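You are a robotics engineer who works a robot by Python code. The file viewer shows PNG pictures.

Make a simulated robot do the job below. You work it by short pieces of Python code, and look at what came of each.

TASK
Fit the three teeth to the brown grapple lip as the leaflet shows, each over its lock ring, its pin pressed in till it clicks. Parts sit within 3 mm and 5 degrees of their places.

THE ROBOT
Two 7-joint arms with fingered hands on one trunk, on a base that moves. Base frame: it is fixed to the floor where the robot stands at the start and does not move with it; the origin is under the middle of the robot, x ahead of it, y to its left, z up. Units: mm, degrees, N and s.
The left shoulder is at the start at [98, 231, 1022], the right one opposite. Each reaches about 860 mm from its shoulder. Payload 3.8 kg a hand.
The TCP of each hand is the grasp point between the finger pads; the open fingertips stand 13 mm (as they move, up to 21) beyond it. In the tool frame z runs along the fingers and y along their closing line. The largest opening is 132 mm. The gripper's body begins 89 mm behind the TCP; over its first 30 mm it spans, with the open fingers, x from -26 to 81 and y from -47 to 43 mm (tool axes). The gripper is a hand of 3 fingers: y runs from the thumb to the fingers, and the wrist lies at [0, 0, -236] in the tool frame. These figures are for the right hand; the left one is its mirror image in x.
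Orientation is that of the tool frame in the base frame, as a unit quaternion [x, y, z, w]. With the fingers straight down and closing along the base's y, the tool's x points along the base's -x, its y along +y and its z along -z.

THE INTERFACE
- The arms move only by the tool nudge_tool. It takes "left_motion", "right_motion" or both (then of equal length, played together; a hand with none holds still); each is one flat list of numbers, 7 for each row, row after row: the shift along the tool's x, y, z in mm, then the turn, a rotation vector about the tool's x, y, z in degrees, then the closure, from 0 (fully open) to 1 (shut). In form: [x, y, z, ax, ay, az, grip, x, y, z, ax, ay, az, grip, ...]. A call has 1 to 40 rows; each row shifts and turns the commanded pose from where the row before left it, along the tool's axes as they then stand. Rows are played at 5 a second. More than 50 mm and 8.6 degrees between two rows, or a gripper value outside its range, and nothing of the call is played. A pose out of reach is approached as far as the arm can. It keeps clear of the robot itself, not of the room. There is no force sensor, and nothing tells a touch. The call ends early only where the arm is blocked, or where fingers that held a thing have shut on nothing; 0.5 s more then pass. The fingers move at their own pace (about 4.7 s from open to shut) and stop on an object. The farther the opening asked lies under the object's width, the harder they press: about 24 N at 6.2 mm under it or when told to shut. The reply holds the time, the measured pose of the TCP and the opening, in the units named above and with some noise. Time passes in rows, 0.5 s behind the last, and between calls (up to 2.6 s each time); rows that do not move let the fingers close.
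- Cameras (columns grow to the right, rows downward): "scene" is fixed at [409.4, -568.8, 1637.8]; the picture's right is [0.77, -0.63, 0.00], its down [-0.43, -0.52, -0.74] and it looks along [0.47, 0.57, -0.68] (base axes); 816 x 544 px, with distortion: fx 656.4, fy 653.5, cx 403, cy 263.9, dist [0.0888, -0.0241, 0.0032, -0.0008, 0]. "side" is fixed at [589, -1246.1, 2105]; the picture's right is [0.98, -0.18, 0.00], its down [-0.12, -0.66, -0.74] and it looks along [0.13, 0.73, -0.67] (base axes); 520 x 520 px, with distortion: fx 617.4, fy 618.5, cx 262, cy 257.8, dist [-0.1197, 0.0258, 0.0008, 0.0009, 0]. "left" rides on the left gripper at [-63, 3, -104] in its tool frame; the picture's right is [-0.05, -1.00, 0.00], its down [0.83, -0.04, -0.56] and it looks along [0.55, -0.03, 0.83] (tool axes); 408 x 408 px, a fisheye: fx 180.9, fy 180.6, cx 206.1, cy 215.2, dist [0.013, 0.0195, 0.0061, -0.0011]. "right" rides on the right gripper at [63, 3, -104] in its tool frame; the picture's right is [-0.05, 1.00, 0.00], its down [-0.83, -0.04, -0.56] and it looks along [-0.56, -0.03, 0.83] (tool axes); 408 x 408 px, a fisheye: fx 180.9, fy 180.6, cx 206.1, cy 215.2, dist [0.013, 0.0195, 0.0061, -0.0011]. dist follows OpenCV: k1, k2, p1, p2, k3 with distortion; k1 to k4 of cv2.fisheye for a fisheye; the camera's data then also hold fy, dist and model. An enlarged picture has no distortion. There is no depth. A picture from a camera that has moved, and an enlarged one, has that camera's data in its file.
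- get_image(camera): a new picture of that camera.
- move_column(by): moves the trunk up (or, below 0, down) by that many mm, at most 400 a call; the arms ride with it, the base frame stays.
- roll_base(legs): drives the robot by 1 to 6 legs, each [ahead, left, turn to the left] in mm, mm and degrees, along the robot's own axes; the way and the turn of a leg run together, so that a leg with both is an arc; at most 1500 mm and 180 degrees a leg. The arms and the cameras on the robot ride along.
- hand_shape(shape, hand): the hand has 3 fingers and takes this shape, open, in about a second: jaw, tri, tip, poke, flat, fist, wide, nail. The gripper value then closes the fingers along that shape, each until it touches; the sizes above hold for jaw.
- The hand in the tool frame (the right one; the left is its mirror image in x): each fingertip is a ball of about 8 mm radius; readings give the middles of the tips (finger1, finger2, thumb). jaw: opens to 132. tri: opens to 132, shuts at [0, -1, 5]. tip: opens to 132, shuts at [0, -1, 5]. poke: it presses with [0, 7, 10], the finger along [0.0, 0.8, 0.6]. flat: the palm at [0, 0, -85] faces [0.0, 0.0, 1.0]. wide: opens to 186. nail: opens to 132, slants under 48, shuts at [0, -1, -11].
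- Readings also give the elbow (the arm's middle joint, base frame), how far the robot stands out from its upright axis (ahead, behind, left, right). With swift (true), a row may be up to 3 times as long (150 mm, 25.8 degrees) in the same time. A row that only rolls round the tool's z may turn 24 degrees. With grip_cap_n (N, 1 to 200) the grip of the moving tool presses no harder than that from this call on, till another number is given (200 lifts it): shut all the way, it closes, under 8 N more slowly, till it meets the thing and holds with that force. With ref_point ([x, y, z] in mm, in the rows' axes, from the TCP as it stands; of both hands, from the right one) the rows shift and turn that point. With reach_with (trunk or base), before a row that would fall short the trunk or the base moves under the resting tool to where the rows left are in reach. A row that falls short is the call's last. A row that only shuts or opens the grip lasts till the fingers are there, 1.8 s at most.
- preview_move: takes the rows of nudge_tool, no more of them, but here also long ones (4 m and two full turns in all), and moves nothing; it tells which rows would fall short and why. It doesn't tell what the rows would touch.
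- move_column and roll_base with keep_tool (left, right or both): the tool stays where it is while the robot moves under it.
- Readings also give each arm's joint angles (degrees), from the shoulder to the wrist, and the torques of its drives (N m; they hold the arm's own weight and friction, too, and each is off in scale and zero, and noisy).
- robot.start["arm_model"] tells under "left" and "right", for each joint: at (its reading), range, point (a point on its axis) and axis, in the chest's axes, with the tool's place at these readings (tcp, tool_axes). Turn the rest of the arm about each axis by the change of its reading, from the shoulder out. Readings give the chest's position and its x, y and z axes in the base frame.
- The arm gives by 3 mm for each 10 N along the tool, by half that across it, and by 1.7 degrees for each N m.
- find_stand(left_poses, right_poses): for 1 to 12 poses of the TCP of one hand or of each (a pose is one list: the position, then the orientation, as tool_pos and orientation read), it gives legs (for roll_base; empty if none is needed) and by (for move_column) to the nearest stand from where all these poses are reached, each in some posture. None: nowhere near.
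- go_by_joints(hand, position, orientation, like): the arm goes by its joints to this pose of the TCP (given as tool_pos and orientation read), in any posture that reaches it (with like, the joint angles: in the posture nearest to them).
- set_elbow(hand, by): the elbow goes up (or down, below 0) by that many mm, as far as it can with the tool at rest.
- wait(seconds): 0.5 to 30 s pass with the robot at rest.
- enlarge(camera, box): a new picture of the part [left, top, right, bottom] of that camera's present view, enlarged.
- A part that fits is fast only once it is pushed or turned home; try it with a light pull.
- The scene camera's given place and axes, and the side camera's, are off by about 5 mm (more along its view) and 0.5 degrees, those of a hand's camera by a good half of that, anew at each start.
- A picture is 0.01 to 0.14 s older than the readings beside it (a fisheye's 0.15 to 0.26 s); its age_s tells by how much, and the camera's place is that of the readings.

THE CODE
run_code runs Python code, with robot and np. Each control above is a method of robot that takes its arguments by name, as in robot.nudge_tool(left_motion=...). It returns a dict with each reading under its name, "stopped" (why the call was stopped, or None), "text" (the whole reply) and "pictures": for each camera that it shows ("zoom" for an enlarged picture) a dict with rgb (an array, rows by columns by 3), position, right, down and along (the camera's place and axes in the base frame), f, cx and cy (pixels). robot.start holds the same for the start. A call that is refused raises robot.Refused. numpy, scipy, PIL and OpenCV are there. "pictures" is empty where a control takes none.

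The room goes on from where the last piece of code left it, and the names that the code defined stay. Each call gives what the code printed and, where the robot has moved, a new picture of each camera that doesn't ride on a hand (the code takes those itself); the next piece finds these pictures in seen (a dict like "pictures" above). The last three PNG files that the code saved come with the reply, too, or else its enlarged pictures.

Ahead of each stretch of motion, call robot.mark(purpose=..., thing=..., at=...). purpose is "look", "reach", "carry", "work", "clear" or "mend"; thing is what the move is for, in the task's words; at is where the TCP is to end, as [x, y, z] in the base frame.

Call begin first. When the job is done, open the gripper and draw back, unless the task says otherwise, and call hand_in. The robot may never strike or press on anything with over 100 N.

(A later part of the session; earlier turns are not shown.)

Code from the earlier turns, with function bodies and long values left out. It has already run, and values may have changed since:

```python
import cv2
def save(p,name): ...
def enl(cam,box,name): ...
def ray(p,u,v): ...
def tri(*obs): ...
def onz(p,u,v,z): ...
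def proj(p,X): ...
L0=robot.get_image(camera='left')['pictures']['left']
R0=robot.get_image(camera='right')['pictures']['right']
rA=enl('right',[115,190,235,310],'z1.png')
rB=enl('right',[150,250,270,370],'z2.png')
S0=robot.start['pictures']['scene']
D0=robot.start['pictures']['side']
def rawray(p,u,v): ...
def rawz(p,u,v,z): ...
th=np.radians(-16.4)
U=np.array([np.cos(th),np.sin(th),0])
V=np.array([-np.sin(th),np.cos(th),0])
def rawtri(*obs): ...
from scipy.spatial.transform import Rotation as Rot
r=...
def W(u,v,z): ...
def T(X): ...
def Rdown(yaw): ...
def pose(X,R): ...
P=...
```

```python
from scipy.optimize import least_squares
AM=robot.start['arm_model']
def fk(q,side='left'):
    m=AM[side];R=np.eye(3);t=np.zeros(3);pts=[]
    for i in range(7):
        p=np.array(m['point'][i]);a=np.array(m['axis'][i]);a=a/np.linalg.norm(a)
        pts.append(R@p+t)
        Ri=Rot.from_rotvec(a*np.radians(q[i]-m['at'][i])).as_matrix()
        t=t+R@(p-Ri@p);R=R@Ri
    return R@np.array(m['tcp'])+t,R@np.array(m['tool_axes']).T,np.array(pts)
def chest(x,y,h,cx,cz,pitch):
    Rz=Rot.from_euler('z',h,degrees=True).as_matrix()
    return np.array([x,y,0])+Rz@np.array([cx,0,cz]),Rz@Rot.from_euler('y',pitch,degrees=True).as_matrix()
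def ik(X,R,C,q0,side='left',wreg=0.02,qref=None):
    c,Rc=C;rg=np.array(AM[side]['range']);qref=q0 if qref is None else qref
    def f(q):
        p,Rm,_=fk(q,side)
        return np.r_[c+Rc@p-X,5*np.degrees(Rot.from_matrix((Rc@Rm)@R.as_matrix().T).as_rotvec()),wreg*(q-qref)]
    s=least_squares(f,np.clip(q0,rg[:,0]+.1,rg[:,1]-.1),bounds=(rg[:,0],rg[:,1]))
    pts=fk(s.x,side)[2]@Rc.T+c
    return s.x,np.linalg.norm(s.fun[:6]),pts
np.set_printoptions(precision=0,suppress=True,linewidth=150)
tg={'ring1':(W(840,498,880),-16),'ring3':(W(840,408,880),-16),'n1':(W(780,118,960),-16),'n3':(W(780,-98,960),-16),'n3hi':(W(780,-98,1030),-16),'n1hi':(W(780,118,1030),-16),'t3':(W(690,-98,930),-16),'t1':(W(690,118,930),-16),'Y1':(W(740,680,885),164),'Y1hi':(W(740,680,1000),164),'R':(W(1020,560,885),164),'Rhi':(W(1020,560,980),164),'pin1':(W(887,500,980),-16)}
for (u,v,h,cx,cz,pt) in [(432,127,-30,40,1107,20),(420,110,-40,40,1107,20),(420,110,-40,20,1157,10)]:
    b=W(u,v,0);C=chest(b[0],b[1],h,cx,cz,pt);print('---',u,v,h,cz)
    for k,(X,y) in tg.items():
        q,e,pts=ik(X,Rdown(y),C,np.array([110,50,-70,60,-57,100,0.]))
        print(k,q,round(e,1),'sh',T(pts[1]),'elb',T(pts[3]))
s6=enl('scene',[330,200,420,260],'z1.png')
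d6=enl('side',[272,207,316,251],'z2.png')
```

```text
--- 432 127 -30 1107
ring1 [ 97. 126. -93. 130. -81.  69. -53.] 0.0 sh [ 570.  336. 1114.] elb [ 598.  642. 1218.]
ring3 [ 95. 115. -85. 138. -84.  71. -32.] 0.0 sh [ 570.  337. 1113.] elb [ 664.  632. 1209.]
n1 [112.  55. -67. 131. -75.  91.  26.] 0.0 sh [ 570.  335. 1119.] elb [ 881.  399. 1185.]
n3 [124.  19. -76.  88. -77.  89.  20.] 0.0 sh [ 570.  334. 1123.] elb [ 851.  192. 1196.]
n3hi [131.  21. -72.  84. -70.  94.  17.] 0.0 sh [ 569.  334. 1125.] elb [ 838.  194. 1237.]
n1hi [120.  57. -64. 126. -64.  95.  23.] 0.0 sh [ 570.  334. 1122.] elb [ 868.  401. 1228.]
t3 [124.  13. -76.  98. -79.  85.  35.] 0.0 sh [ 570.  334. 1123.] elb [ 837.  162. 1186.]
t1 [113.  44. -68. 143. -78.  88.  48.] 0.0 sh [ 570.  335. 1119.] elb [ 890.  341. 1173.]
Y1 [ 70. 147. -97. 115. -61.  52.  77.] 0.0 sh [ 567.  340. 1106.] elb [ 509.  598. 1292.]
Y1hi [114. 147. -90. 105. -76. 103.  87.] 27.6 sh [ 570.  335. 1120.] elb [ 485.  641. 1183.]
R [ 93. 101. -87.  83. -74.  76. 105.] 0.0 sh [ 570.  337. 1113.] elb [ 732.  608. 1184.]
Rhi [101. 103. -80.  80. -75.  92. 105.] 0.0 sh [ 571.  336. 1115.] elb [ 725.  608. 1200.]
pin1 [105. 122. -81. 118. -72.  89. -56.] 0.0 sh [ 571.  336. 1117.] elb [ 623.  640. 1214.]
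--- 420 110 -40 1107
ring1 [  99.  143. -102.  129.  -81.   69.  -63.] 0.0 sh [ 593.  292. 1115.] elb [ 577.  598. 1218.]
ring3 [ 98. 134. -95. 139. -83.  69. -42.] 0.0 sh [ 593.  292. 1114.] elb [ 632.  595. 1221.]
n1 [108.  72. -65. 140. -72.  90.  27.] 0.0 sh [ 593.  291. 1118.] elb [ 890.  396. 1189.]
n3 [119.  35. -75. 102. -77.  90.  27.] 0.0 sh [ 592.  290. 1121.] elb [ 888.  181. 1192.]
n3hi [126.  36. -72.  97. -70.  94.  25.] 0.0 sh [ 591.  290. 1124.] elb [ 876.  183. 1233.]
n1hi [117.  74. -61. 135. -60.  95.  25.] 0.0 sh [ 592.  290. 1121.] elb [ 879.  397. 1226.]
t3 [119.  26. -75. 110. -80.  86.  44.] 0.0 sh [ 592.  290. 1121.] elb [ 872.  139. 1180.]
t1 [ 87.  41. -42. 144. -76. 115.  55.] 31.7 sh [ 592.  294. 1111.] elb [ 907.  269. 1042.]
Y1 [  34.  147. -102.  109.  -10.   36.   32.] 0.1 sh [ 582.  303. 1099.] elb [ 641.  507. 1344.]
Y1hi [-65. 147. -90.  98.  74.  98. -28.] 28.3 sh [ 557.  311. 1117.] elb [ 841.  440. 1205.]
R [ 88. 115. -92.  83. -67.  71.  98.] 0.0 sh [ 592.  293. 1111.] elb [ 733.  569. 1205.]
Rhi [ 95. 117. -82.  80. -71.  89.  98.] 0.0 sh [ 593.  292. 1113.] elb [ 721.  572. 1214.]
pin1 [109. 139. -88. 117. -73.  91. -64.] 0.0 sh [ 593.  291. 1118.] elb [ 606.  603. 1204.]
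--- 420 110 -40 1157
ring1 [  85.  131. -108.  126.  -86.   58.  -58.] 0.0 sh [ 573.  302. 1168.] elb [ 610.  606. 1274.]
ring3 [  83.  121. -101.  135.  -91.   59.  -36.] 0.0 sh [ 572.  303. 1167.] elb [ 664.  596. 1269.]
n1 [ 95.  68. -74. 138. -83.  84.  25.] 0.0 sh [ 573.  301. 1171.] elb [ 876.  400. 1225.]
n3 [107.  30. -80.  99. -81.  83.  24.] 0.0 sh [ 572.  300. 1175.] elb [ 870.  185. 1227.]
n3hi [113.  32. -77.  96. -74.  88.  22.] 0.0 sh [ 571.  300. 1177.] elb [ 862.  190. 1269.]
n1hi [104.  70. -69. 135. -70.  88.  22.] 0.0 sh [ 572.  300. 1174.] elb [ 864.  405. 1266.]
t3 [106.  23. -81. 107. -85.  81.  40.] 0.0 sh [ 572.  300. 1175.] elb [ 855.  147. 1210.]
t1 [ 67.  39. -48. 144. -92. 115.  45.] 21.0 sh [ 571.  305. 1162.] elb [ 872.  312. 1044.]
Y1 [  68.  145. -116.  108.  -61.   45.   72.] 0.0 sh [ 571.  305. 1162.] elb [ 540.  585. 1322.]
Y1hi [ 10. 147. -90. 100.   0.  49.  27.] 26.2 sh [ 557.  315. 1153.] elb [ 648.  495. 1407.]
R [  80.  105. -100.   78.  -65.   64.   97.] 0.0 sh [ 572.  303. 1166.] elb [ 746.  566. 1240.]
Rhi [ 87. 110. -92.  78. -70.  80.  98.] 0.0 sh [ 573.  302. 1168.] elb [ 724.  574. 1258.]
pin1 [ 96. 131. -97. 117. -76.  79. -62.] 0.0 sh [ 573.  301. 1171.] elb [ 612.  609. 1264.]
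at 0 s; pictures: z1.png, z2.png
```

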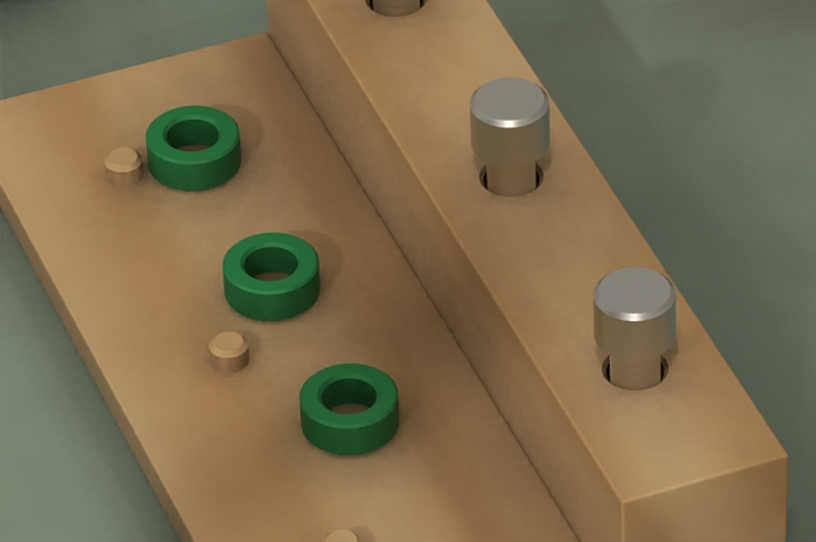

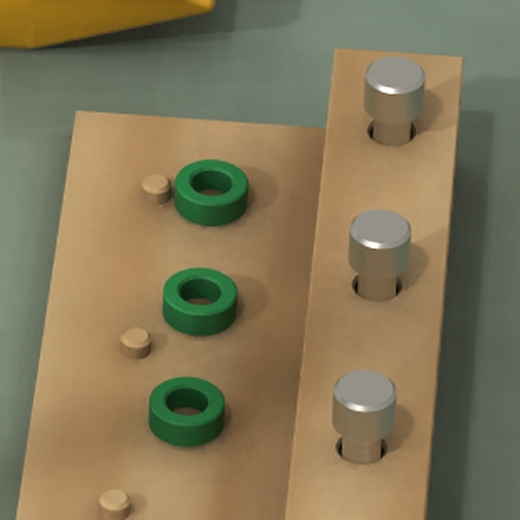

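```python
for (u,v,h,cx,cz,pt) in [(400,110,-20,40,1107,20),(390,90,-24,40,1107,20),(400,80,-20,40,1107,20),(410,100,-22,20,1157,10)]:
    b=W(u,v,0);C=chest(b[0],b[1],h,cx,cz,pt);print('---',u,v,h,cz,b)
    for k,(X,y) in tg.items():
        q,e,pts=ik(X,Rdown(y),C,np.array([100,50,-80,60,-70,90,0.]))
        print(k,q,round(e,1),'sh',T(pts[1]),'elb',T(pts[3]))
# right arm parking options (robot frame now)
C=(np.array(robot.start['chest position']),np.array(robot.start['chest axes']).T)
for q in ([32,20,0,20,0,0,0],[32,25,0,10,90,0,0],[100,80,-90,70,90,-80,0],[20,25,0,60,90,0,0],[90,110,-90,60,100,-70,0]):
    p,R,pts=fk(np.array(q,float),'right');print(q,C[0]+C[1]@p,'z',100*(C[1]@R)[:,2],'y',100*(C[1]@R)[:,1],'elb',C[0]+C[1]@pts[3])
```

```text
--- 400 110 -20 1107 [415.  -7.   0.]
ring1 [ 94. 106. -83. 117. -80.  74. -54.] 0.0 sh [ 500.  341. 1113.] elb [ 589.  641. 1194.]
ring3 [ 95.  95. -78. 123. -83.  77. -36.] 0.0 sh [ 500.  341. 1113.] elb [ 642.  624. 1179.]
n1 [115.  48. -71. 119. -76.  90.  11.] 0.0 sh [ 500.  338. 1120.] elb [ 807.  416. 1189.]
n3 [126.  11. -76.  77. -77.  89.   7.] 0.0 sh [ 499.  338. 1124.] elb [ 785.  201. 1193.]
n3hi [133.  12. -72.  72. -71.  95.   4.] 0.0 sh [ 498.  337. 1126.] elb [ 771.  199. 1232.]
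n1hi [122.  50. -67. 115. -68.  95.   9.] 0.0 sh [ 500.  338. 1122.] elb [ 796.  414. 1228.]
t3 [125.   8. -75.  91. -79.  86.  23.] 0.0 sh [ 499.  338. 1123.] elb [ 780.  187. 1182.]
t1 [114.  43. -72. 135. -79.  87.  31.] 0.0 sh [ 500.  339. 1120.] elb [ 815.  390. 1178.]
Y1 [ 87. 129. -92. 107. -71.  67.  88.] 0.0 sh [ 499.  341. 1111.] elb [ 465.  640. 1231.]
Y1hi [ 94. 132. -79. 103. -68.  89.  87.] 0.0 sh [ 500.  341. 1113.] elb [ 444.  636. 1233.]
R [100.  78. -88.  61. -75.  82.  98.] 0.0 sh [ 500.  340. 1115.] elb [ 723.  571. 1157.]
Rhi [110.  78. -86.  57. -76.  94.  97.] 0.0 sh [ 500.  339. 1118.] elb [ 722.  563. 1191.]
pin1 [102. 100. -74. 104. -74.  91. -58.] 0.0 sh [ 500.  340. 1115.] elb [ 618.  629. 1201.]
--- 390 90 -24 1107 [400. -24.   0.]
ring1 [ 94. 112. -87. 115. -79.  72. -60.] 0.0 sh [ 506.  313. 1113.] elb [ 579.  615. 1204.]
ring3 [ 94. 104. -81. 123. -82.  74. -41.] 0.0 sh [ 506.  313. 1113.] elb [ 626.  603. 1192.]
n1 [113.  57. -70. 124. -76.  90.  11.] 0.0 sh [ 506.  311. 1119.] elb [ 804.  416. 1188.]
n3 [123.  19. -76.  85. -77.  89.  10.] 0.0 sh [ 505.  310. 1123.] elb [ 802.  200. 1193.]
n3hi [130.  21. -72.  80. -71.  95.   8.] 0.0 sh [ 504.  310. 1125.] elb [ 789.  199. 1232.]
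n1hi [120.  58. -66. 119. -67.  96.   8.] 0.0 sh [ 506.  311. 1122.] elb [ 794.  414. 1225.]
t3 [123.  15. -76.  98. -80.  86.  27.] 0.0 sh [ 505.  310. 1122.] elb [ 796.  181. 1182.]
t1 [112.  52. -71. 140. -79.  87.  31.] 0.0 sh [ 506.  311. 1119.] elb [ 814.  390. 1178.]
Y1 [ 85. 132. -95. 102. -68.  65.  81.] 0.0 sh [ 505.  314. 1110.] elb [ 474.  610. 1238.]
Y1hi [ 92. 136. -81.  98. -67.  87.  81.] 0.0 sh [ 505.  313. 1112.] elb [ 450.  606. 1239.]
R [ 98.  83. -88.  58. -73.  81.  94.] 0.0 sh [ 506.  313. 1114.] elb [ 723.  548. 1158.]
Rhi [107.  83. -85.  54. -76.  94.  92.] 0.0 sh [ 506.  312. 1117.] elb [ 723.  541. 1189.]
pin1 [101. 107. -76. 102. -73.  90. -63.] 0.0 sh [ 506.  312. 1115.] elb [ 607.  606. 1207.]
--- 400 80 -20 1107 [406. -36.   0.]
ring1 [ 93. 108. -84. 114. -79.  73. -60.] 0.0 sh [ 500.  311. 1113.] elb [ 576.  614. 1198.]
ring3 [ 94.  99. -80. 122. -82.  76. -42.] 0.0 sh [ 500.  311. 1113.] elb [ 622.  601. 1185.]
n1 [114.  54. -70. 123. -76.  90.   9.] 0.0 sh [ 500.  309. 1119.] elb [ 798.  416. 1188.]
n3 [125.  16. -75.  85. -77.  89.   9.] 0.0 sh [ 499.  308. 1123.] elb [ 797.  201. 1194.]
n3hi [131.  18. -72.  80. -71.  94.   7.] 0.0 sh [ 499.  307. 1125.] elb [ 784.  199. 1234.]
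n1hi [121.  55. -66. 119. -67.  96.   7.] 0.0 sh [ 500.  308. 1122.] elb [ 787.  414. 1226.]
t3 [124.  12. -75.  98. -80.  86.  26.] 0.0 sh [ 500.  308. 1123.] elb [ 792.  183. 1182.]
t1 [113.  49. -71. 139. -79.  87.  29.] 0.0 sh [ 500.  309. 1119.] elb [ 807.  393. 1178.]
Y1 [ 87. 128. -94. 101. -69.  67.  82.] 0.0 sh [ 499.  311. 1110.] elb [ 470.  611. 1229.]
Y1hi [ 94. 131. -80.  96. -68.  89.  82.] 0.0 sh [ 500.  311. 1113.] elb [ 450.  608. 1232.]
R [ 99.  78. -88.  55. -74.  82.  92.] 0.0 sh [ 500.  310. 1115.] elb [ 723.  541. 1154.]
Rhi [109.  78. -86.  51. -76.  94.  91.] 0.0 sh [ 500.  309. 1118.] elb [ 723.  533. 1188.]
pin1 [101. 102. -75. 100. -74.  91. -64.] 0.0 sh [ 500.  310. 1115.] elb [ 607.  603. 1202.]
--- 410 100 -22 1157 [422. -20.   0.]
ring1 [ 82. 101. -92. 114. -84.  65. -55.] 0.0 sh [ 495.  330. 1167.] elb [ 601.  628. 1240.]
ring3 [ 84.  92. -88. 121. -89.  68. -37.] 0.0 sh [ 496.  330. 1167.] elb [ 648.  610. 1226.]
n1 [102.  48. -78. 122. -83.  83.  11.] 0.0 sh [ 496.  328. 1173.] elb [ 803.  415. 1227.]
n3 [112.  11. -80.  80. -79.  83.   8.] 0.0 sh [ 495.  327. 1177.] elb [ 789.  200. 1225.]
n3hi [119.  13. -76.  78. -73.  88.   6.] 0.0 sh [ 495.  327. 1179.] elb [ 780.  201. 1266.]
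n1hi [109.  51. -73. 119. -73.  88.   8.] 0.0 sh [ 496.  328. 1176.] elb [ 793.  417. 1268.]
t3 [111.   7. -81.  94. -83.  80.  24.] 0.0 sh [ 496.  327. 1176.] elb [ 783.  182. 1213.]
t1 [ 99.  42. -79. 136. -89.  83.  31.] 0.0 sh [ 496.  329. 1172.] elb [ 813.  388. 1205.]
Y1 [  79.  122. -103.  104.  -73.   58.   87.] 0.0 sh [ 495.  331. 1165.] elb [ 486.  636. 1273.]
Y1hi [ 87. 129. -90. 103. -71.  80.  86.] 0.0 sh [ 496.  330. 1168.] elb [ 448.  630. 1280.]
R [ 87.  73. -93.  56. -71.  74.  94.] 0.0 sh [ 496.  330. 1168.] elb [ 730.  552. 1193.]
Rhi [ 96.  77. -91.  56. -72.  85.  95.] 0.0 sh [ 496.  329. 1171.] elb [ 721.  553. 1232.]
pin1 [ 91.  99. -83. 104. -76.  82. -60.] 0.0 sh [ 496.  329. 1169.] elb [ 615.  619. 1253.]
[32, 20, 0, 20, 0, 0, 0] [ 283. -461.  192.] z [ 36. -23. -91.] y [92. 25. 30.] elb [ 118. -333.  684.]
[32, 25, 0, 10, 90, 0, 0] [ 205. -550.  201.] z [ 21. -35. -92.] y [ 15. -91.  38.] elb [ 122. -359.  694.]
[100, 80, -90, 70, 90, -80, 0] [ 531. -526.  665.] z [-19. -26. -95.] y [ 94.  22. -25.] elb [ 303. -488. 1006.]
[20, 25, 0, 60, 90, 0, 0] [ 437. -443.  333.] z [ 76. -11. -64.] y [ 18. -91.  38.] elb [  52. -370.  697.]
[90, 110, -90, 60, 100, -70, 0] [ 354. -799.  775.] z [-15. -32. -94.] y [ 90. -43.   1.] elb [ 161. -546. 1075.]
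at 0 s; pictures: none, as the robot has not moved
```

```python
np.set_printoptions(precision=2,suppress=True,linewidth=170)
last=robot.start
def cur(side='left',r=None):
    r=r or last
    return np.array(r[side+'_tool_pos'],float),Rot.from_quat(r[side+'_orientation'])
def G(op): return float(np.clip(1-op/132,0,1))
def dense(pts,rad):
    pts=[np.array(p,float) for p in pts];out=[pts[0]]
    for i in range(1,len(pts)-1):
        a,b,c=pts[i-1],pts[i],pts[i+1];la=np.linalg.norm(b-a);lc=np.linalg.norm(c-b)
        r=rad[i-1] if hasattr(rad,'__len__') else rad
        p0=b+(a-b)/la*min(r,la*(1 if i==1 else .5));p1=b+(c-b)/lc*min(r,lc*(1 if i==len(pts)-2 else .5))
        for t in np.linspace(0,1,25): out.append((1-t)**2*p0+2*t*(1-t)*b+t*t*p1)
    out.append(pts[-1]);out=np.array(out)
    s=np.r_[0,np.cumsum(np.linalg.norm(np.diff(out,axis=0),axis=1)+1e-9)]
    return out,s
def prof(n,ramp=3):
    w=np.array([min(1,(i+.7)/ramp,(n-i-.3)/ramp) for i in range(n)]);return np.cumsum(w)/w.sum()
def plan(p0,R0,pts,R1=None,g=0,step=45,rad=40,rv=None,rspan=(0,1),n=None,ramp=3,maxrot=8.3):
    P,s=dense([p0]+list(pts),rad)
    if rv is None: rv=((R1 if R1 is not None else R0)*R0.inv()).as_rotvec()
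    for k in ([n] if n else range(1,90)):
        rows=[];p,R=p0,R0;ok=True;poses=[]
        for f in prof(k,ramp):
            q=np.array([np.interp(f*s[-1],s,P[:,j]) for j in range(3)])
            Rn=Rot.from_rotvec(np.array(rv)*np.clip((f-rspan[0])/(rspan[1]-rspan[0]),0,1))*R0
            d=R.inv().apply(q-p);a=np.degrees((R.inv()*Rn).as_rotvec())
            if np.linalg.norm(d)>step or np.linalg.norm(a)>maxrot: ok=False
            rows.append([*d,*a,g(f) if callable(g) else g]);p,R=q,Rn;poses.append((p,R))
        if ok or n: return np.array(rows),poses
def flat(rows): return [round(float(x),4) for x in np.array(rows).ravel()]
def show(r,side='left'):
    p,R=cur(side,r)
    print('t',r['t'],'stopped',r['stopped'],'| uvz',T(p),'rot',np.degrees((R*Rdown(-16.4).inv()).as_rotvec()),'gap',r[side+'_finger_gap'],'tips',r[side+'_fingertips'])
    print('   q',r[side+'_joint angles'],'tq',r[side+'_joint torques'],'elbow uvz',T(np.array(r[side+'_elbow'])))
p,R=cur('right')
for tgt,yaw in [([170,-430,330],-60),([170,-430,330],0),([200,-450,400],-45)]:
    rows,_=plan(p,R,[[400,-380,950],tgt],Rdown(yaw),g=0,rad=200)
    print(len(rows),robot.preview_move(right_motion=flat(rows))['text'])
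    q=np.array(last['right_joint angles'])
    for i,(a,b) in enumerate(_):
        q,e,pts=ik(a,b,C,q,'right')
        if i%6==0 or i==len(rows)-1: print(T(a),q,round(e,1),pts[3])
```

```text
25 every row is in reach
right fingertips at the last pose, as now bent (base frame): [[227.0, -381.0, 326.0], [239.0, -402.0, 326.0], [104.0, -466.0, 327.0]]
[ 512.35   11.94 1154.2 ] [ 167.91   55.57  -95.88   67.17  128.82 -113.99  -38.96] 0.0 [ 308.03 -321.88 1252.32]
[ 492.9  -171.65  999.58] [ 163.79   95.94 -102.83  111.89  119.8  -102.84  -25.98] 0.0 [ 215.39 -502.26 1155.25]
[ 431.54 -283.97  771.52] [ 146.2   125.77 -122.08  136.55   90.18  -80.87  -20.27] 0.0 [  84.71 -553.22 1054.91]
[ 349.09 -329.19  523.95] [ 100.23   96.1  -139.78  126.12   30.77  -29.48   42.34] 0.0 [ 215.78 -536.68 1031.94]
[ 284.49 -364.51  330.  ] [  53.99   69.85 -110.85   91.66    1.07  -22.23   81.37] 0.0 [ 200.67 -509.42  853.06]
25 every row is in reach
right fingertips at the last pose, as now bent (base frame): [[155.0, -355.0, 327.0], [179.0, -355.0, 327.0], [168.0, -504.0, 327.0]]
[ 512.35   11.94 1154.2 ] [ 167.85   55.57  -95.77   67.17  128.76 -114.03  -39.55] 0.0 [ 308.2  -321.92 1252.15]
[ 492.9  -171.65  999.58] [ 161.89   96.05 -100.56  111.92  119.67 -103.29  -40.99] 0.0 [ 216.67 -502.77 1153.03]
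[ 431.54 -283.97  771.52] [ 143.96  125.44 -120.19  136.62   90.55  -80.13  -51.63] 0.0 [  85.08 -552.87 1058.42]
[ 349.09 -329.19  523.95] [ 100.78   95.94 -140.48  126.09   30.47  -29.34   -4.66] 0.0 [ 216.76 -536.26 1032.26]
[ 284.49 -364.51  330.  ] [  56.2    69.23 -114.3    91.6    -1.76  -22.24   25.98] 0.0 [ 208.2  -506.14  853.04]
23 every row is in reach
right fingertips at the last pose, as now bent (base frame): [[241.0, -388.0, 397.0], [258.0, -404.0, 397.0], [144.0, -501.0, 398.0]]
[ 512.34   11.79 1154.09] [ 167.89   55.61  -95.86   67.22  128.81 -113.98  -39.06] 0.0 [ 308.02 -322.09 1252.24]
[ 492.64 -175.08  996.49] [ 163.26   96.67 -102.56  112.39  119.42 -102.83  -28.92] 0.0 [ 213.22 -504.57 1152.37]
[ 433.1  -293.18  764.91] [ 145.29  126.8  -122.7   135.56   89.25  -80.05  -27.85] 0.0 [  78.76 -553.12 1052.94]
[ 354.35 -349.77  513.25] [  97.31   96.42 -138.54  122.03   31.56  -25.63   31.48] 0.0 [ 211.84 -538.52 1028.87]
[ 318.92 -375.22  400.  ] [  65.03   81.58 -117.48  103.63    8.96  -21.42   58.78] 0.0 [ 215.07 -530.14  924.1 ]
at 0 s; pictures: scene, side
```

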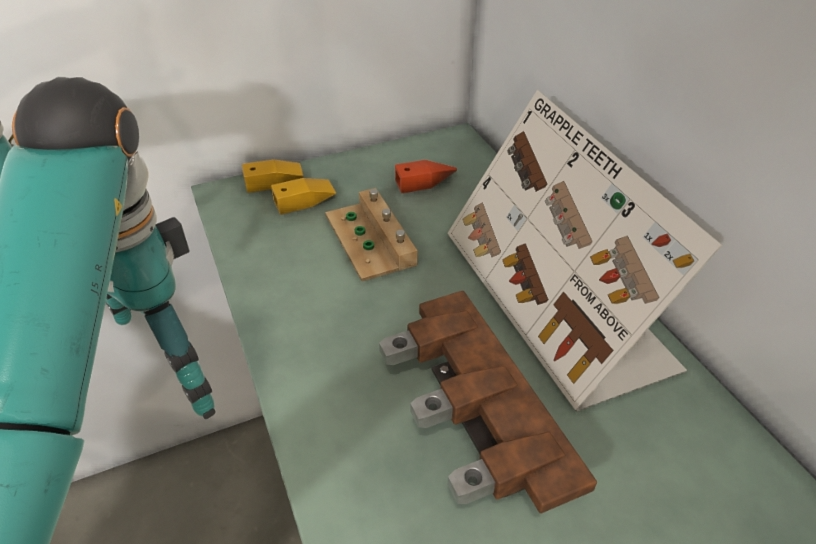

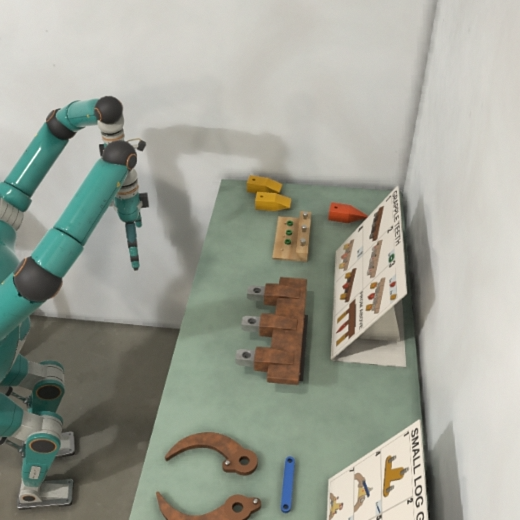

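```python
p,R=cur('right')
tgt=[200,-600,960]
rows,ps=plan(p,R,[[430,-430,1060],tgt],Rdown(-50),g=0,rad=300)
q=np.array(last['right_joint angles'])
for i,(a,b) in enumerate(ps):
    q,e,pts=ik(a,b,C,q,'right')
print(q,pts[3])
pv=robot.preview_move(right_motion=flat(rows));print(len(rows),pv['text'])
if 'every row' in pv['text']:
    robot.mark(purpose='clear',thing='idle right hand, out of the way of the grapple lip',at=tgt)
    last=robot.nudge_tool(right_motion=flat(rows));show(last,'right')
    robot.mark(purpose='reach',thing='lock ring',at=[921,154,880])
    last=robot.move_column(by=100);print(last['text'])
```

```text
[ 127.96  147.    -76.19  102.99  105.32 -115.    -52.6 ] [ -38.57 -519.   1073.3 ]
17 right hand would fall short: row 7, 8, 9, 10, 11, 12, 13, 14, 15, 16 (row 7: joint 1, 6 at its end (1 is at the shoulder); short by 32.0 mm and 3.0 degrees; another posture of the arm reaches the last pose; with reach_with the robot looks for a place from which the rows are in reach)
right fingertips at the last pose, as now bent (base frame): [[248.0, -542.0, 956.0], [263.0, -560.0, 956.0], [142.0, -647.0, 957.0]]
at 0 s; pictures: scene, side
```

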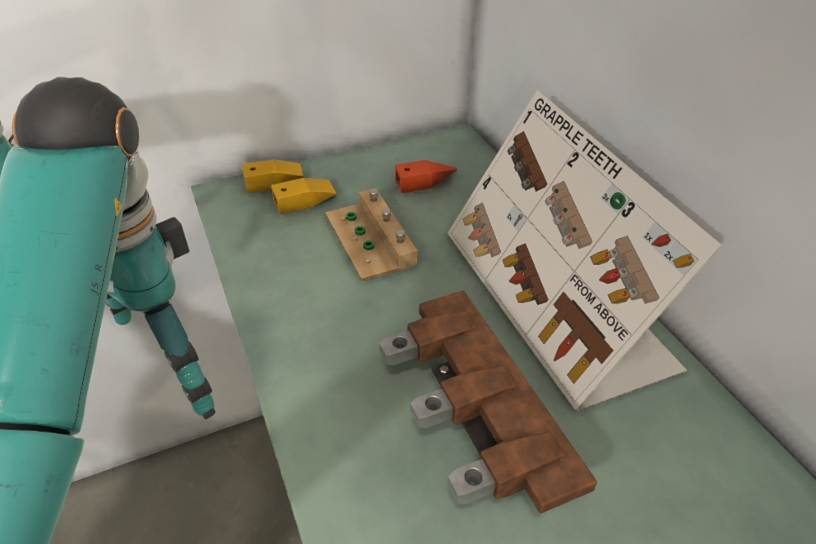

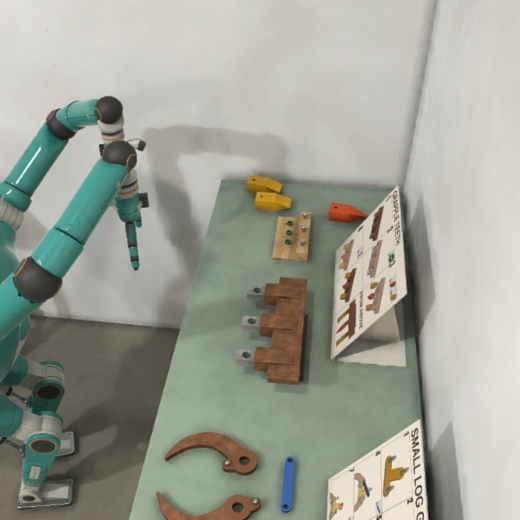

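```python
for tgt,via,yaw in [([200,-620,830],[430,-420,930],-40),([160,-650,820],[430,-420,930],-40),([40,-480,330],[380,-420,900],-20)]:
    rows,ps=plan(p,R,[via,tgt],Rdown(yaw),g=0,rad=300)
    q=np.array(last['right_joint angles'])
    for i,(a,b) in enumerate(ps):
        q,e,pts=ik(a,b,C,q,'right')
    print(q,e,pts[3])
    pv=robot.preview_move(right_motion=flat(rows));print(len(rows),pv['text'])
```

```text
[ 85.66 147.   -90.   105.75 121.84 -66.73 -77.27] 23.13488490870828 [  -8.33 -487.72 1175.98]
18 right hand would fall short: row 15, 16, 17, 18 (row 15: joint 2 at its end (1 is at the shoulder); short by 9.0 mm and 0.0 degrees; another posture of the arm reaches the last pose; with reach_with the robot looks for a place from which the rows are in reach)
right fingertips at the last pose, as now bent (base frame): [[237.0, -554.0, 827.0], [255.0, -570.0, 827.0], [151.0, -676.0, 828.0]]
[  45.27  147.    -90.15  100.46  164.    -47.68 -116.35] 22.143027364530496 [  83.46 -457.44 1233.84]
19 right hand would fall short: row 15, 16, 17, 18, 19 (row 15: joint 2 at its end (1 is at the shoulder); short by 18.0 mm and 1.0 degrees; another posture of the arm reaches the last pose; with reach_with the robot looks for a place from which the rows are in reach)
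right fingertips at the last pose, as now bent (base frame): [[197.0, -585.0, 816.0], [216.0, -600.0, 816.0], [111.0, -706.0, 817.0]]
[  37.55   70.73 -110.69   87.1   -38.67  -24.79   74.27] 0.0013233534638860806 [ 135.13 -525.48  846.23]
26 every row is in reach
right fingertips at the last pose, as now bent (base frame): [[53.0, -405.0, 327.0], [75.0, -413.0, 327.0], [13.0, -549.0, 328.0]]
at 0 s; pictures: scene, side
```

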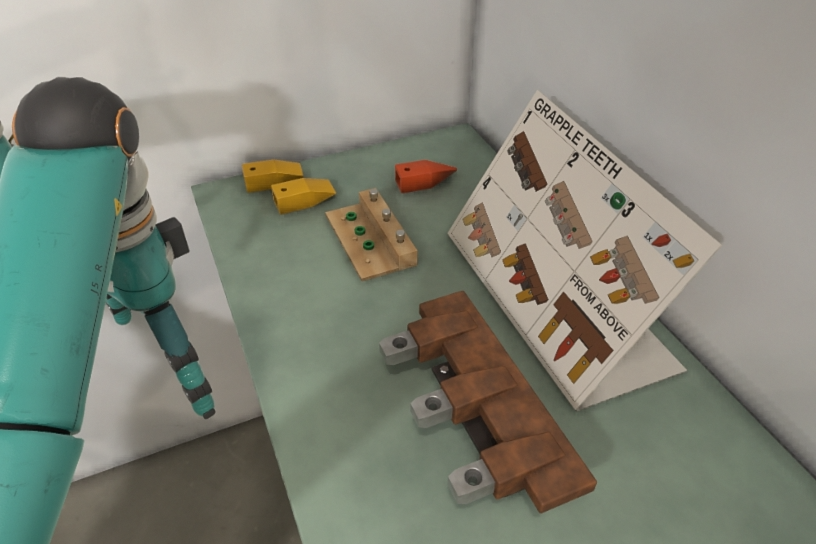

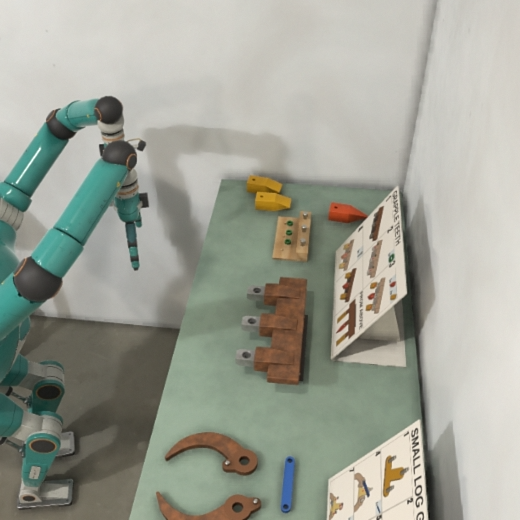

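```python
tgt=[10,-470,330]
rows,ps=plan(p,R,[[360,-400,900],tgt],Rdown(-10),g=0,rad=300)
pv=robot.preview_move(right_motion=flat(rows));print(len(rows),pv['text'])
if 'every row' in pv['text']:
    robot.mark(purpose='clear',thing='idle right hand, out of the way of the grapple lip',at=tgt)
    last=robot.nudge_tool(right_motion=flat(rows));show(last,'right')
    robot.mark(purpose='reach',thing='lock ring',at=[921,154,880])
    last=robot.move_column(by=100);print(last['text'])
```

```text
27 right hand would fall short: row 15, 16 (row 15: joint 2, 4 at its end (1 is at the shoulder); short by 33.0 mm and 0.0 degrees; another posture of the arm reaches the last pose; with reach_with the robot looks for a place from which the rows are in reach)
right fingertips at the last pose, as now bent (base frame): [[10.0, -394.0, 326.0], [33.0, -398.0, 326.0], [-5.0, -542.0, 327.0]]
at 0 s; pictures: scene, side
```

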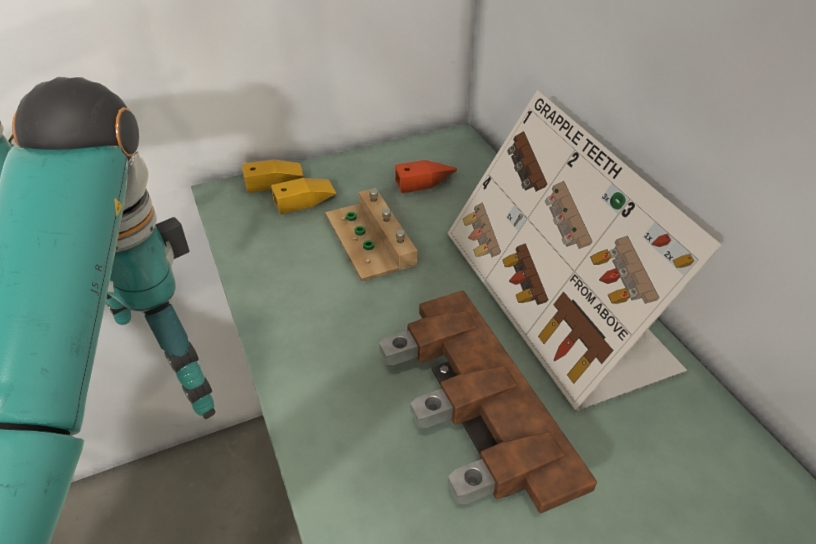

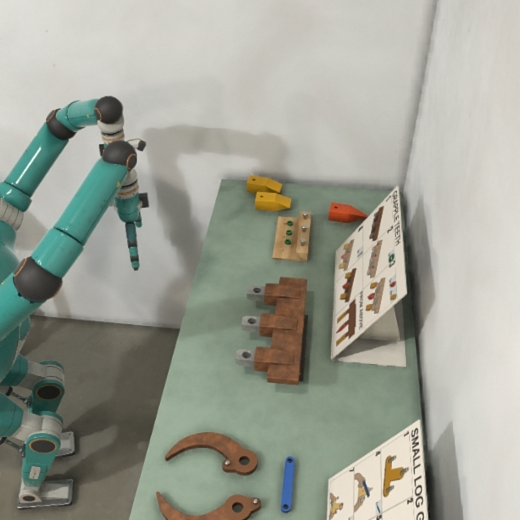

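```python
tgt=[10,-470,330]
rows,ps=plan(p,R,[[340,-460,790],tgt],Rdown(-10),g=0,rad=250)
pv=robot.preview_move(right_motion=flat(rows));print(len(rows),pv['text'])
print([T(a).round() for a,b in ps[5:20:2]])
if 'every row' in pv['text']:
    robot.mark(purpose='clear',thing='idle right hand, out of the way of the grapple lip',at=tgt)
    last=robot.nudge_tool(right_motion=flat(rows));show(last,'right')
    robot.mark(purpose='reach',thing='lock ring',at=[921,154,880])
    last=robot.move_column(by=100);print(last['text'])
```

```text
27 every row is in reach
right fingertips at the last pose, as now bent (base frame): [[9.0, -393.0, 326.0], [33.0, -398.0, 326.0], [-5.0, -542.0, 327.0]]
[array([ 491., -124., 1015.]), array([ 481., -185.,  953.]), array([ 466., -241.,  888.]), array([ 443., -291.,  819.]), array([ 412., -332.,  748.]), array([ 374., -364.,  676.]), array([ 329., -387.,  604.]), array([ 281., -403.,  533.])]
t 6.1 stopped None | uvz [ 138.85 -446.25  331.9 ] rot [ 0.11 -0.02  6.42] gap 132.0 tips [[11.8, 73.9, 4.7], [-12.2, 74.6, 5.4], [0.6, -74.4, 4.6]]
   q [32.0, 69.8, -107.7, 88.3, -39.8, -28.3, 62.3] tq [-1.71, 12.04, -2.0, 1.83, 0.07, -0.09, -0.03] elbow uvz [ 257.99 -473.52  839.  ]
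t: 8.4
left_tool_pos: [458.3, 213.5, 1193.5]
left_orientation: [-0.002, 1.0, -0.001, -0.001]
left_finger_gap: 131.9
left_shape: jaw
left_fingertips: [[-11.6, 74.4, 5.0], [12.3, 74.1, 5.2], [0.5, -74.4, 4.4]]
left_joint angles: [141.6, 71.0, -76.0, 86.8, -59.6, 115.1, -35.4]
left_joint torques: [13.34, 0.48, 4.27, -1.5, 0.04, -0.02, -0.05]
left_elbow: [284.7, 412.9, 1288.7]
right_tool_pos: [9.1, -469.5, 431.1]
right_orientation: [0.088, 0.996, -0.002, 0.001]
right_finger_gap: 132.0
right_shape: jaw
right_fingertips: [[11.8, 73.9, 4.7], [-12.2, 74.6, 5.4], [0.6, -74.4, 4.6]]
right_joint angles: [6.2, 69.5, -76.0, 88.1, -13.4, -18.9, 19.7]
right_joint torques: [-2.6, 11.96, -0.23, 1.41, -0.06, -0.03, 0.02]
right_elbow: [25.9, -534.3, 957.6]
trunk travel left (down, up): [-404.0, 77.0]
robot x, y, heading: [-0.7, -2.7, -0.3]
stands out: [547.0, 280.0, 481.0, 597.0]
chest position: [31.4, 1.0, 1107.0]
chest axes: [[0.919, 0.0, -0.3943], [0.0, 1.0, 0.0], [0.3943, 0.0, 0.919]]
at 8 s; pictures: scene, side
```

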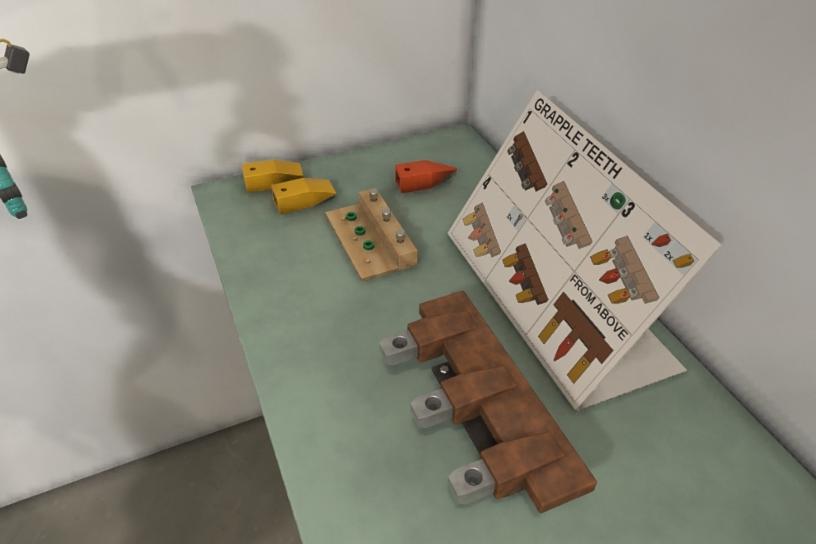

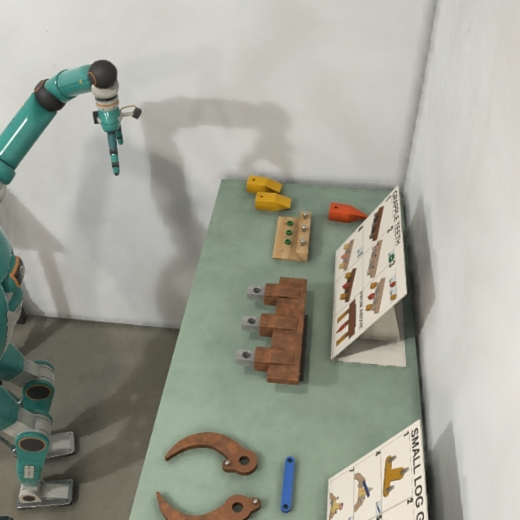

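```python
robot.mark(purpose='reach',thing='lock ring',at=[921,154,880])
last=robot.roll_base(legs=[[408,35,-20]]);print(last['text']);show(last)
L1=robot.get_image(camera='left')['pictures']['left']
save(cv2.resize(L1['rgb'],None,fx=2,fy=2,interpolation=cv2.INTER_CUBIC),'z1.png')
```

```text
t: 11.1
left_tool_pos: [903.2, 10.2, 1195.5]
left_orientation: [0.173, 0.985, 0.0, -0.001]
left_finger_gap: 131.9
left_shape: jaw
left_fingertips: [[-11.6, 74.4, 5.0], [12.3, 74.1, 5.2], [0.5, -74.4, 4.4]]
left_joint angles: [141.6, 71.0, -76.0, 86.7, -59.6, 115.1, -35.5]
left_joint torques: [12.18, 0.24, 4.26, -1.88, -0.05, -0.07, -0.08]
left_elbow: [807.0, 254.4, 1291.9]
right_tool_pos: [245.7, -478.8, 431.9]
right_orientation: [0.259, 0.966, -0.001, 0.001]
right_finger_gap: 132.0
right_shape: jaw
right_fingertips: [[11.8, 73.9, 4.7], [-12.2, 74.6, 5.4], [0.6, -74.4, 4.6]]
right_joint angles: [6.1, 69.6, -76.0, 88.2, -13.4, -19.0, 19.7]
right_joint torques: [-2.97, 10.92, 0.03, 1.35, -0.13, -0.05, 0.04]
right_elbow: [242.7, -545.6, 962.7]
trunk travel left (down, up): [-404.0, 77.0]
robot x, y, heading: [400.8, -34.7, -19.9]
stands out: [545.0, 280.0, 481.0, 596.0]
chest position: [428.1, -46.0, 1106.8]
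chest axes: [[0.8641, -0.3139, -0.3934], [0.3413, 0.9399, -0.0002], [0.3698, -0.1341, 0.9194]]
t 11.1 stopped None | uvz [ 863.57  264.8  1195.5 ] rot [ 0.02  0.11 -3.52] gap 131.9 tips [[-11.6, 74.4, 5.0], [12.3, 74.1, 5.2], [0.5, -74.4, 4.4]]
   q [141.6, 71.0, -76.0, 86.7, -59.6, 115.1, -35.5] tq [12.18, 0.24, 4.26, -1.88, -0.05, -0.07, -0.08] elbow uvz [ 702.34  471.9  1291.9 ]
at 11 s; pictures: scene, side, z1.png
```

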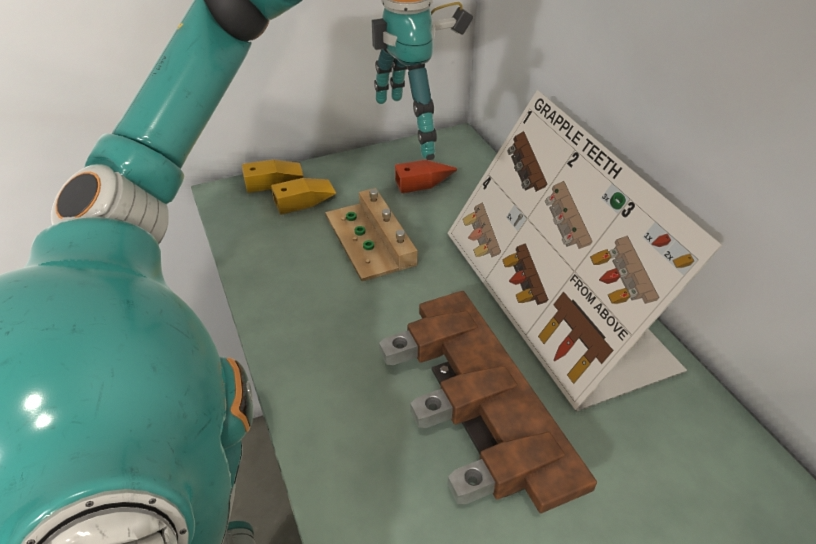

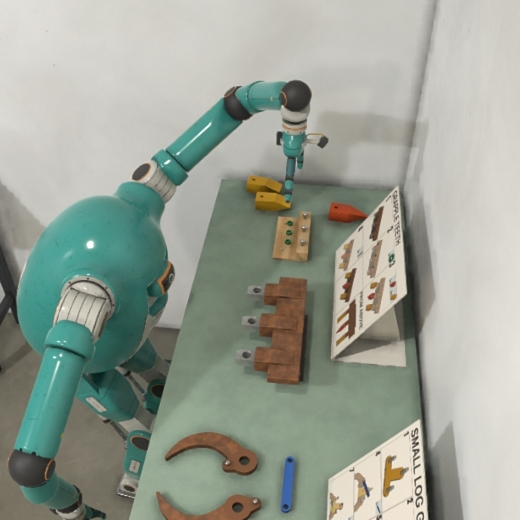

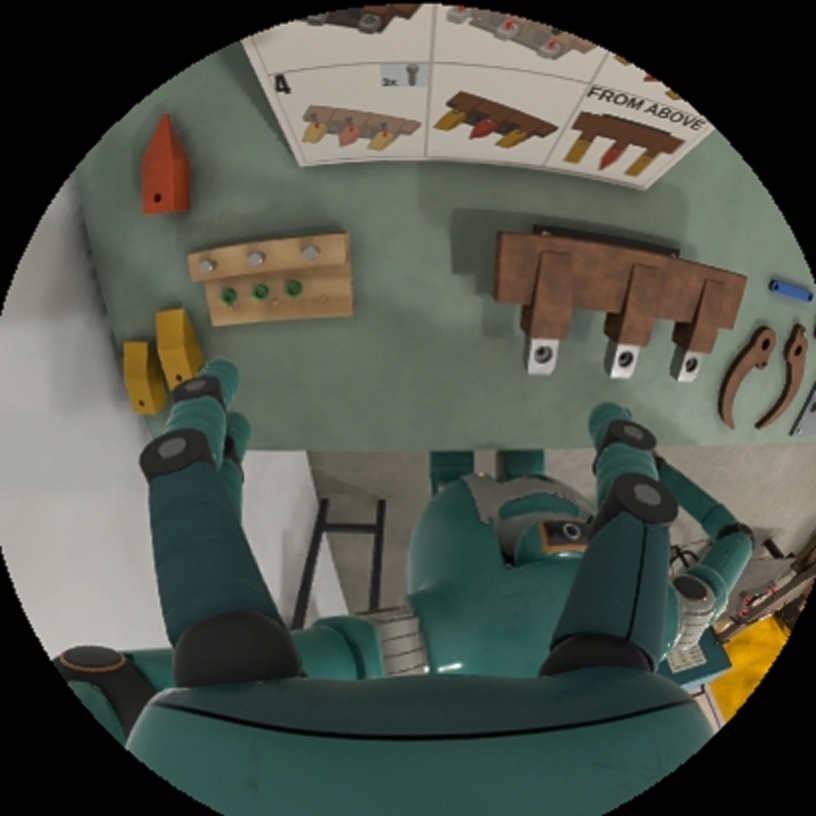

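```python
def enl2(cam,box,name,k=2):
    p=robot.enlarge(camera=cam,box=[int(round(b)) for b in box])['pictures']['zoom'];p=dict(p)
    p['rgb']=cv2.resize(p['rgb'],None,fx=k,fy=k,interpolation=cv2.INTER_CUBIC)
    p['f']*=k;p['cx']=(p['cx']+.5)*k-.5;p['cy']=(p['cy']+.5)*k-.5;p['cam']=cam
    if name: save(p,name)
    return p
h1a=enl2('left',[92,98,180,186],'z1.png')
h1b=enl2('left',[255,125,359,229],'z2.png')
h1c=enl2('left',[50,145,118,213],'z3.png')
h1d=enl2('left',[50,50,118,118],None)
HE=[]
def he(r,p):
    X,R=cur('left',r);Rc=np.array([p['right'],p['down'],p['along']]).T
    HE.append((R.inv().apply(p['position']-X),R.inv()*Rot.from_matrix(Rc)));print('he',HE[-1][0],HE[-1][1].as_rotvec(degrees=True))
he(robot.start,L0);he(last,L1)
```

```text
he [ -59.8     3.46 -106.12] [-25.81  27.23 -89.83]
he [ -62.22    2.91 -105.82] [-25.79  27.16 -90.11]
at 11 s; pictures: z1.png, z2.png, z3.png
```

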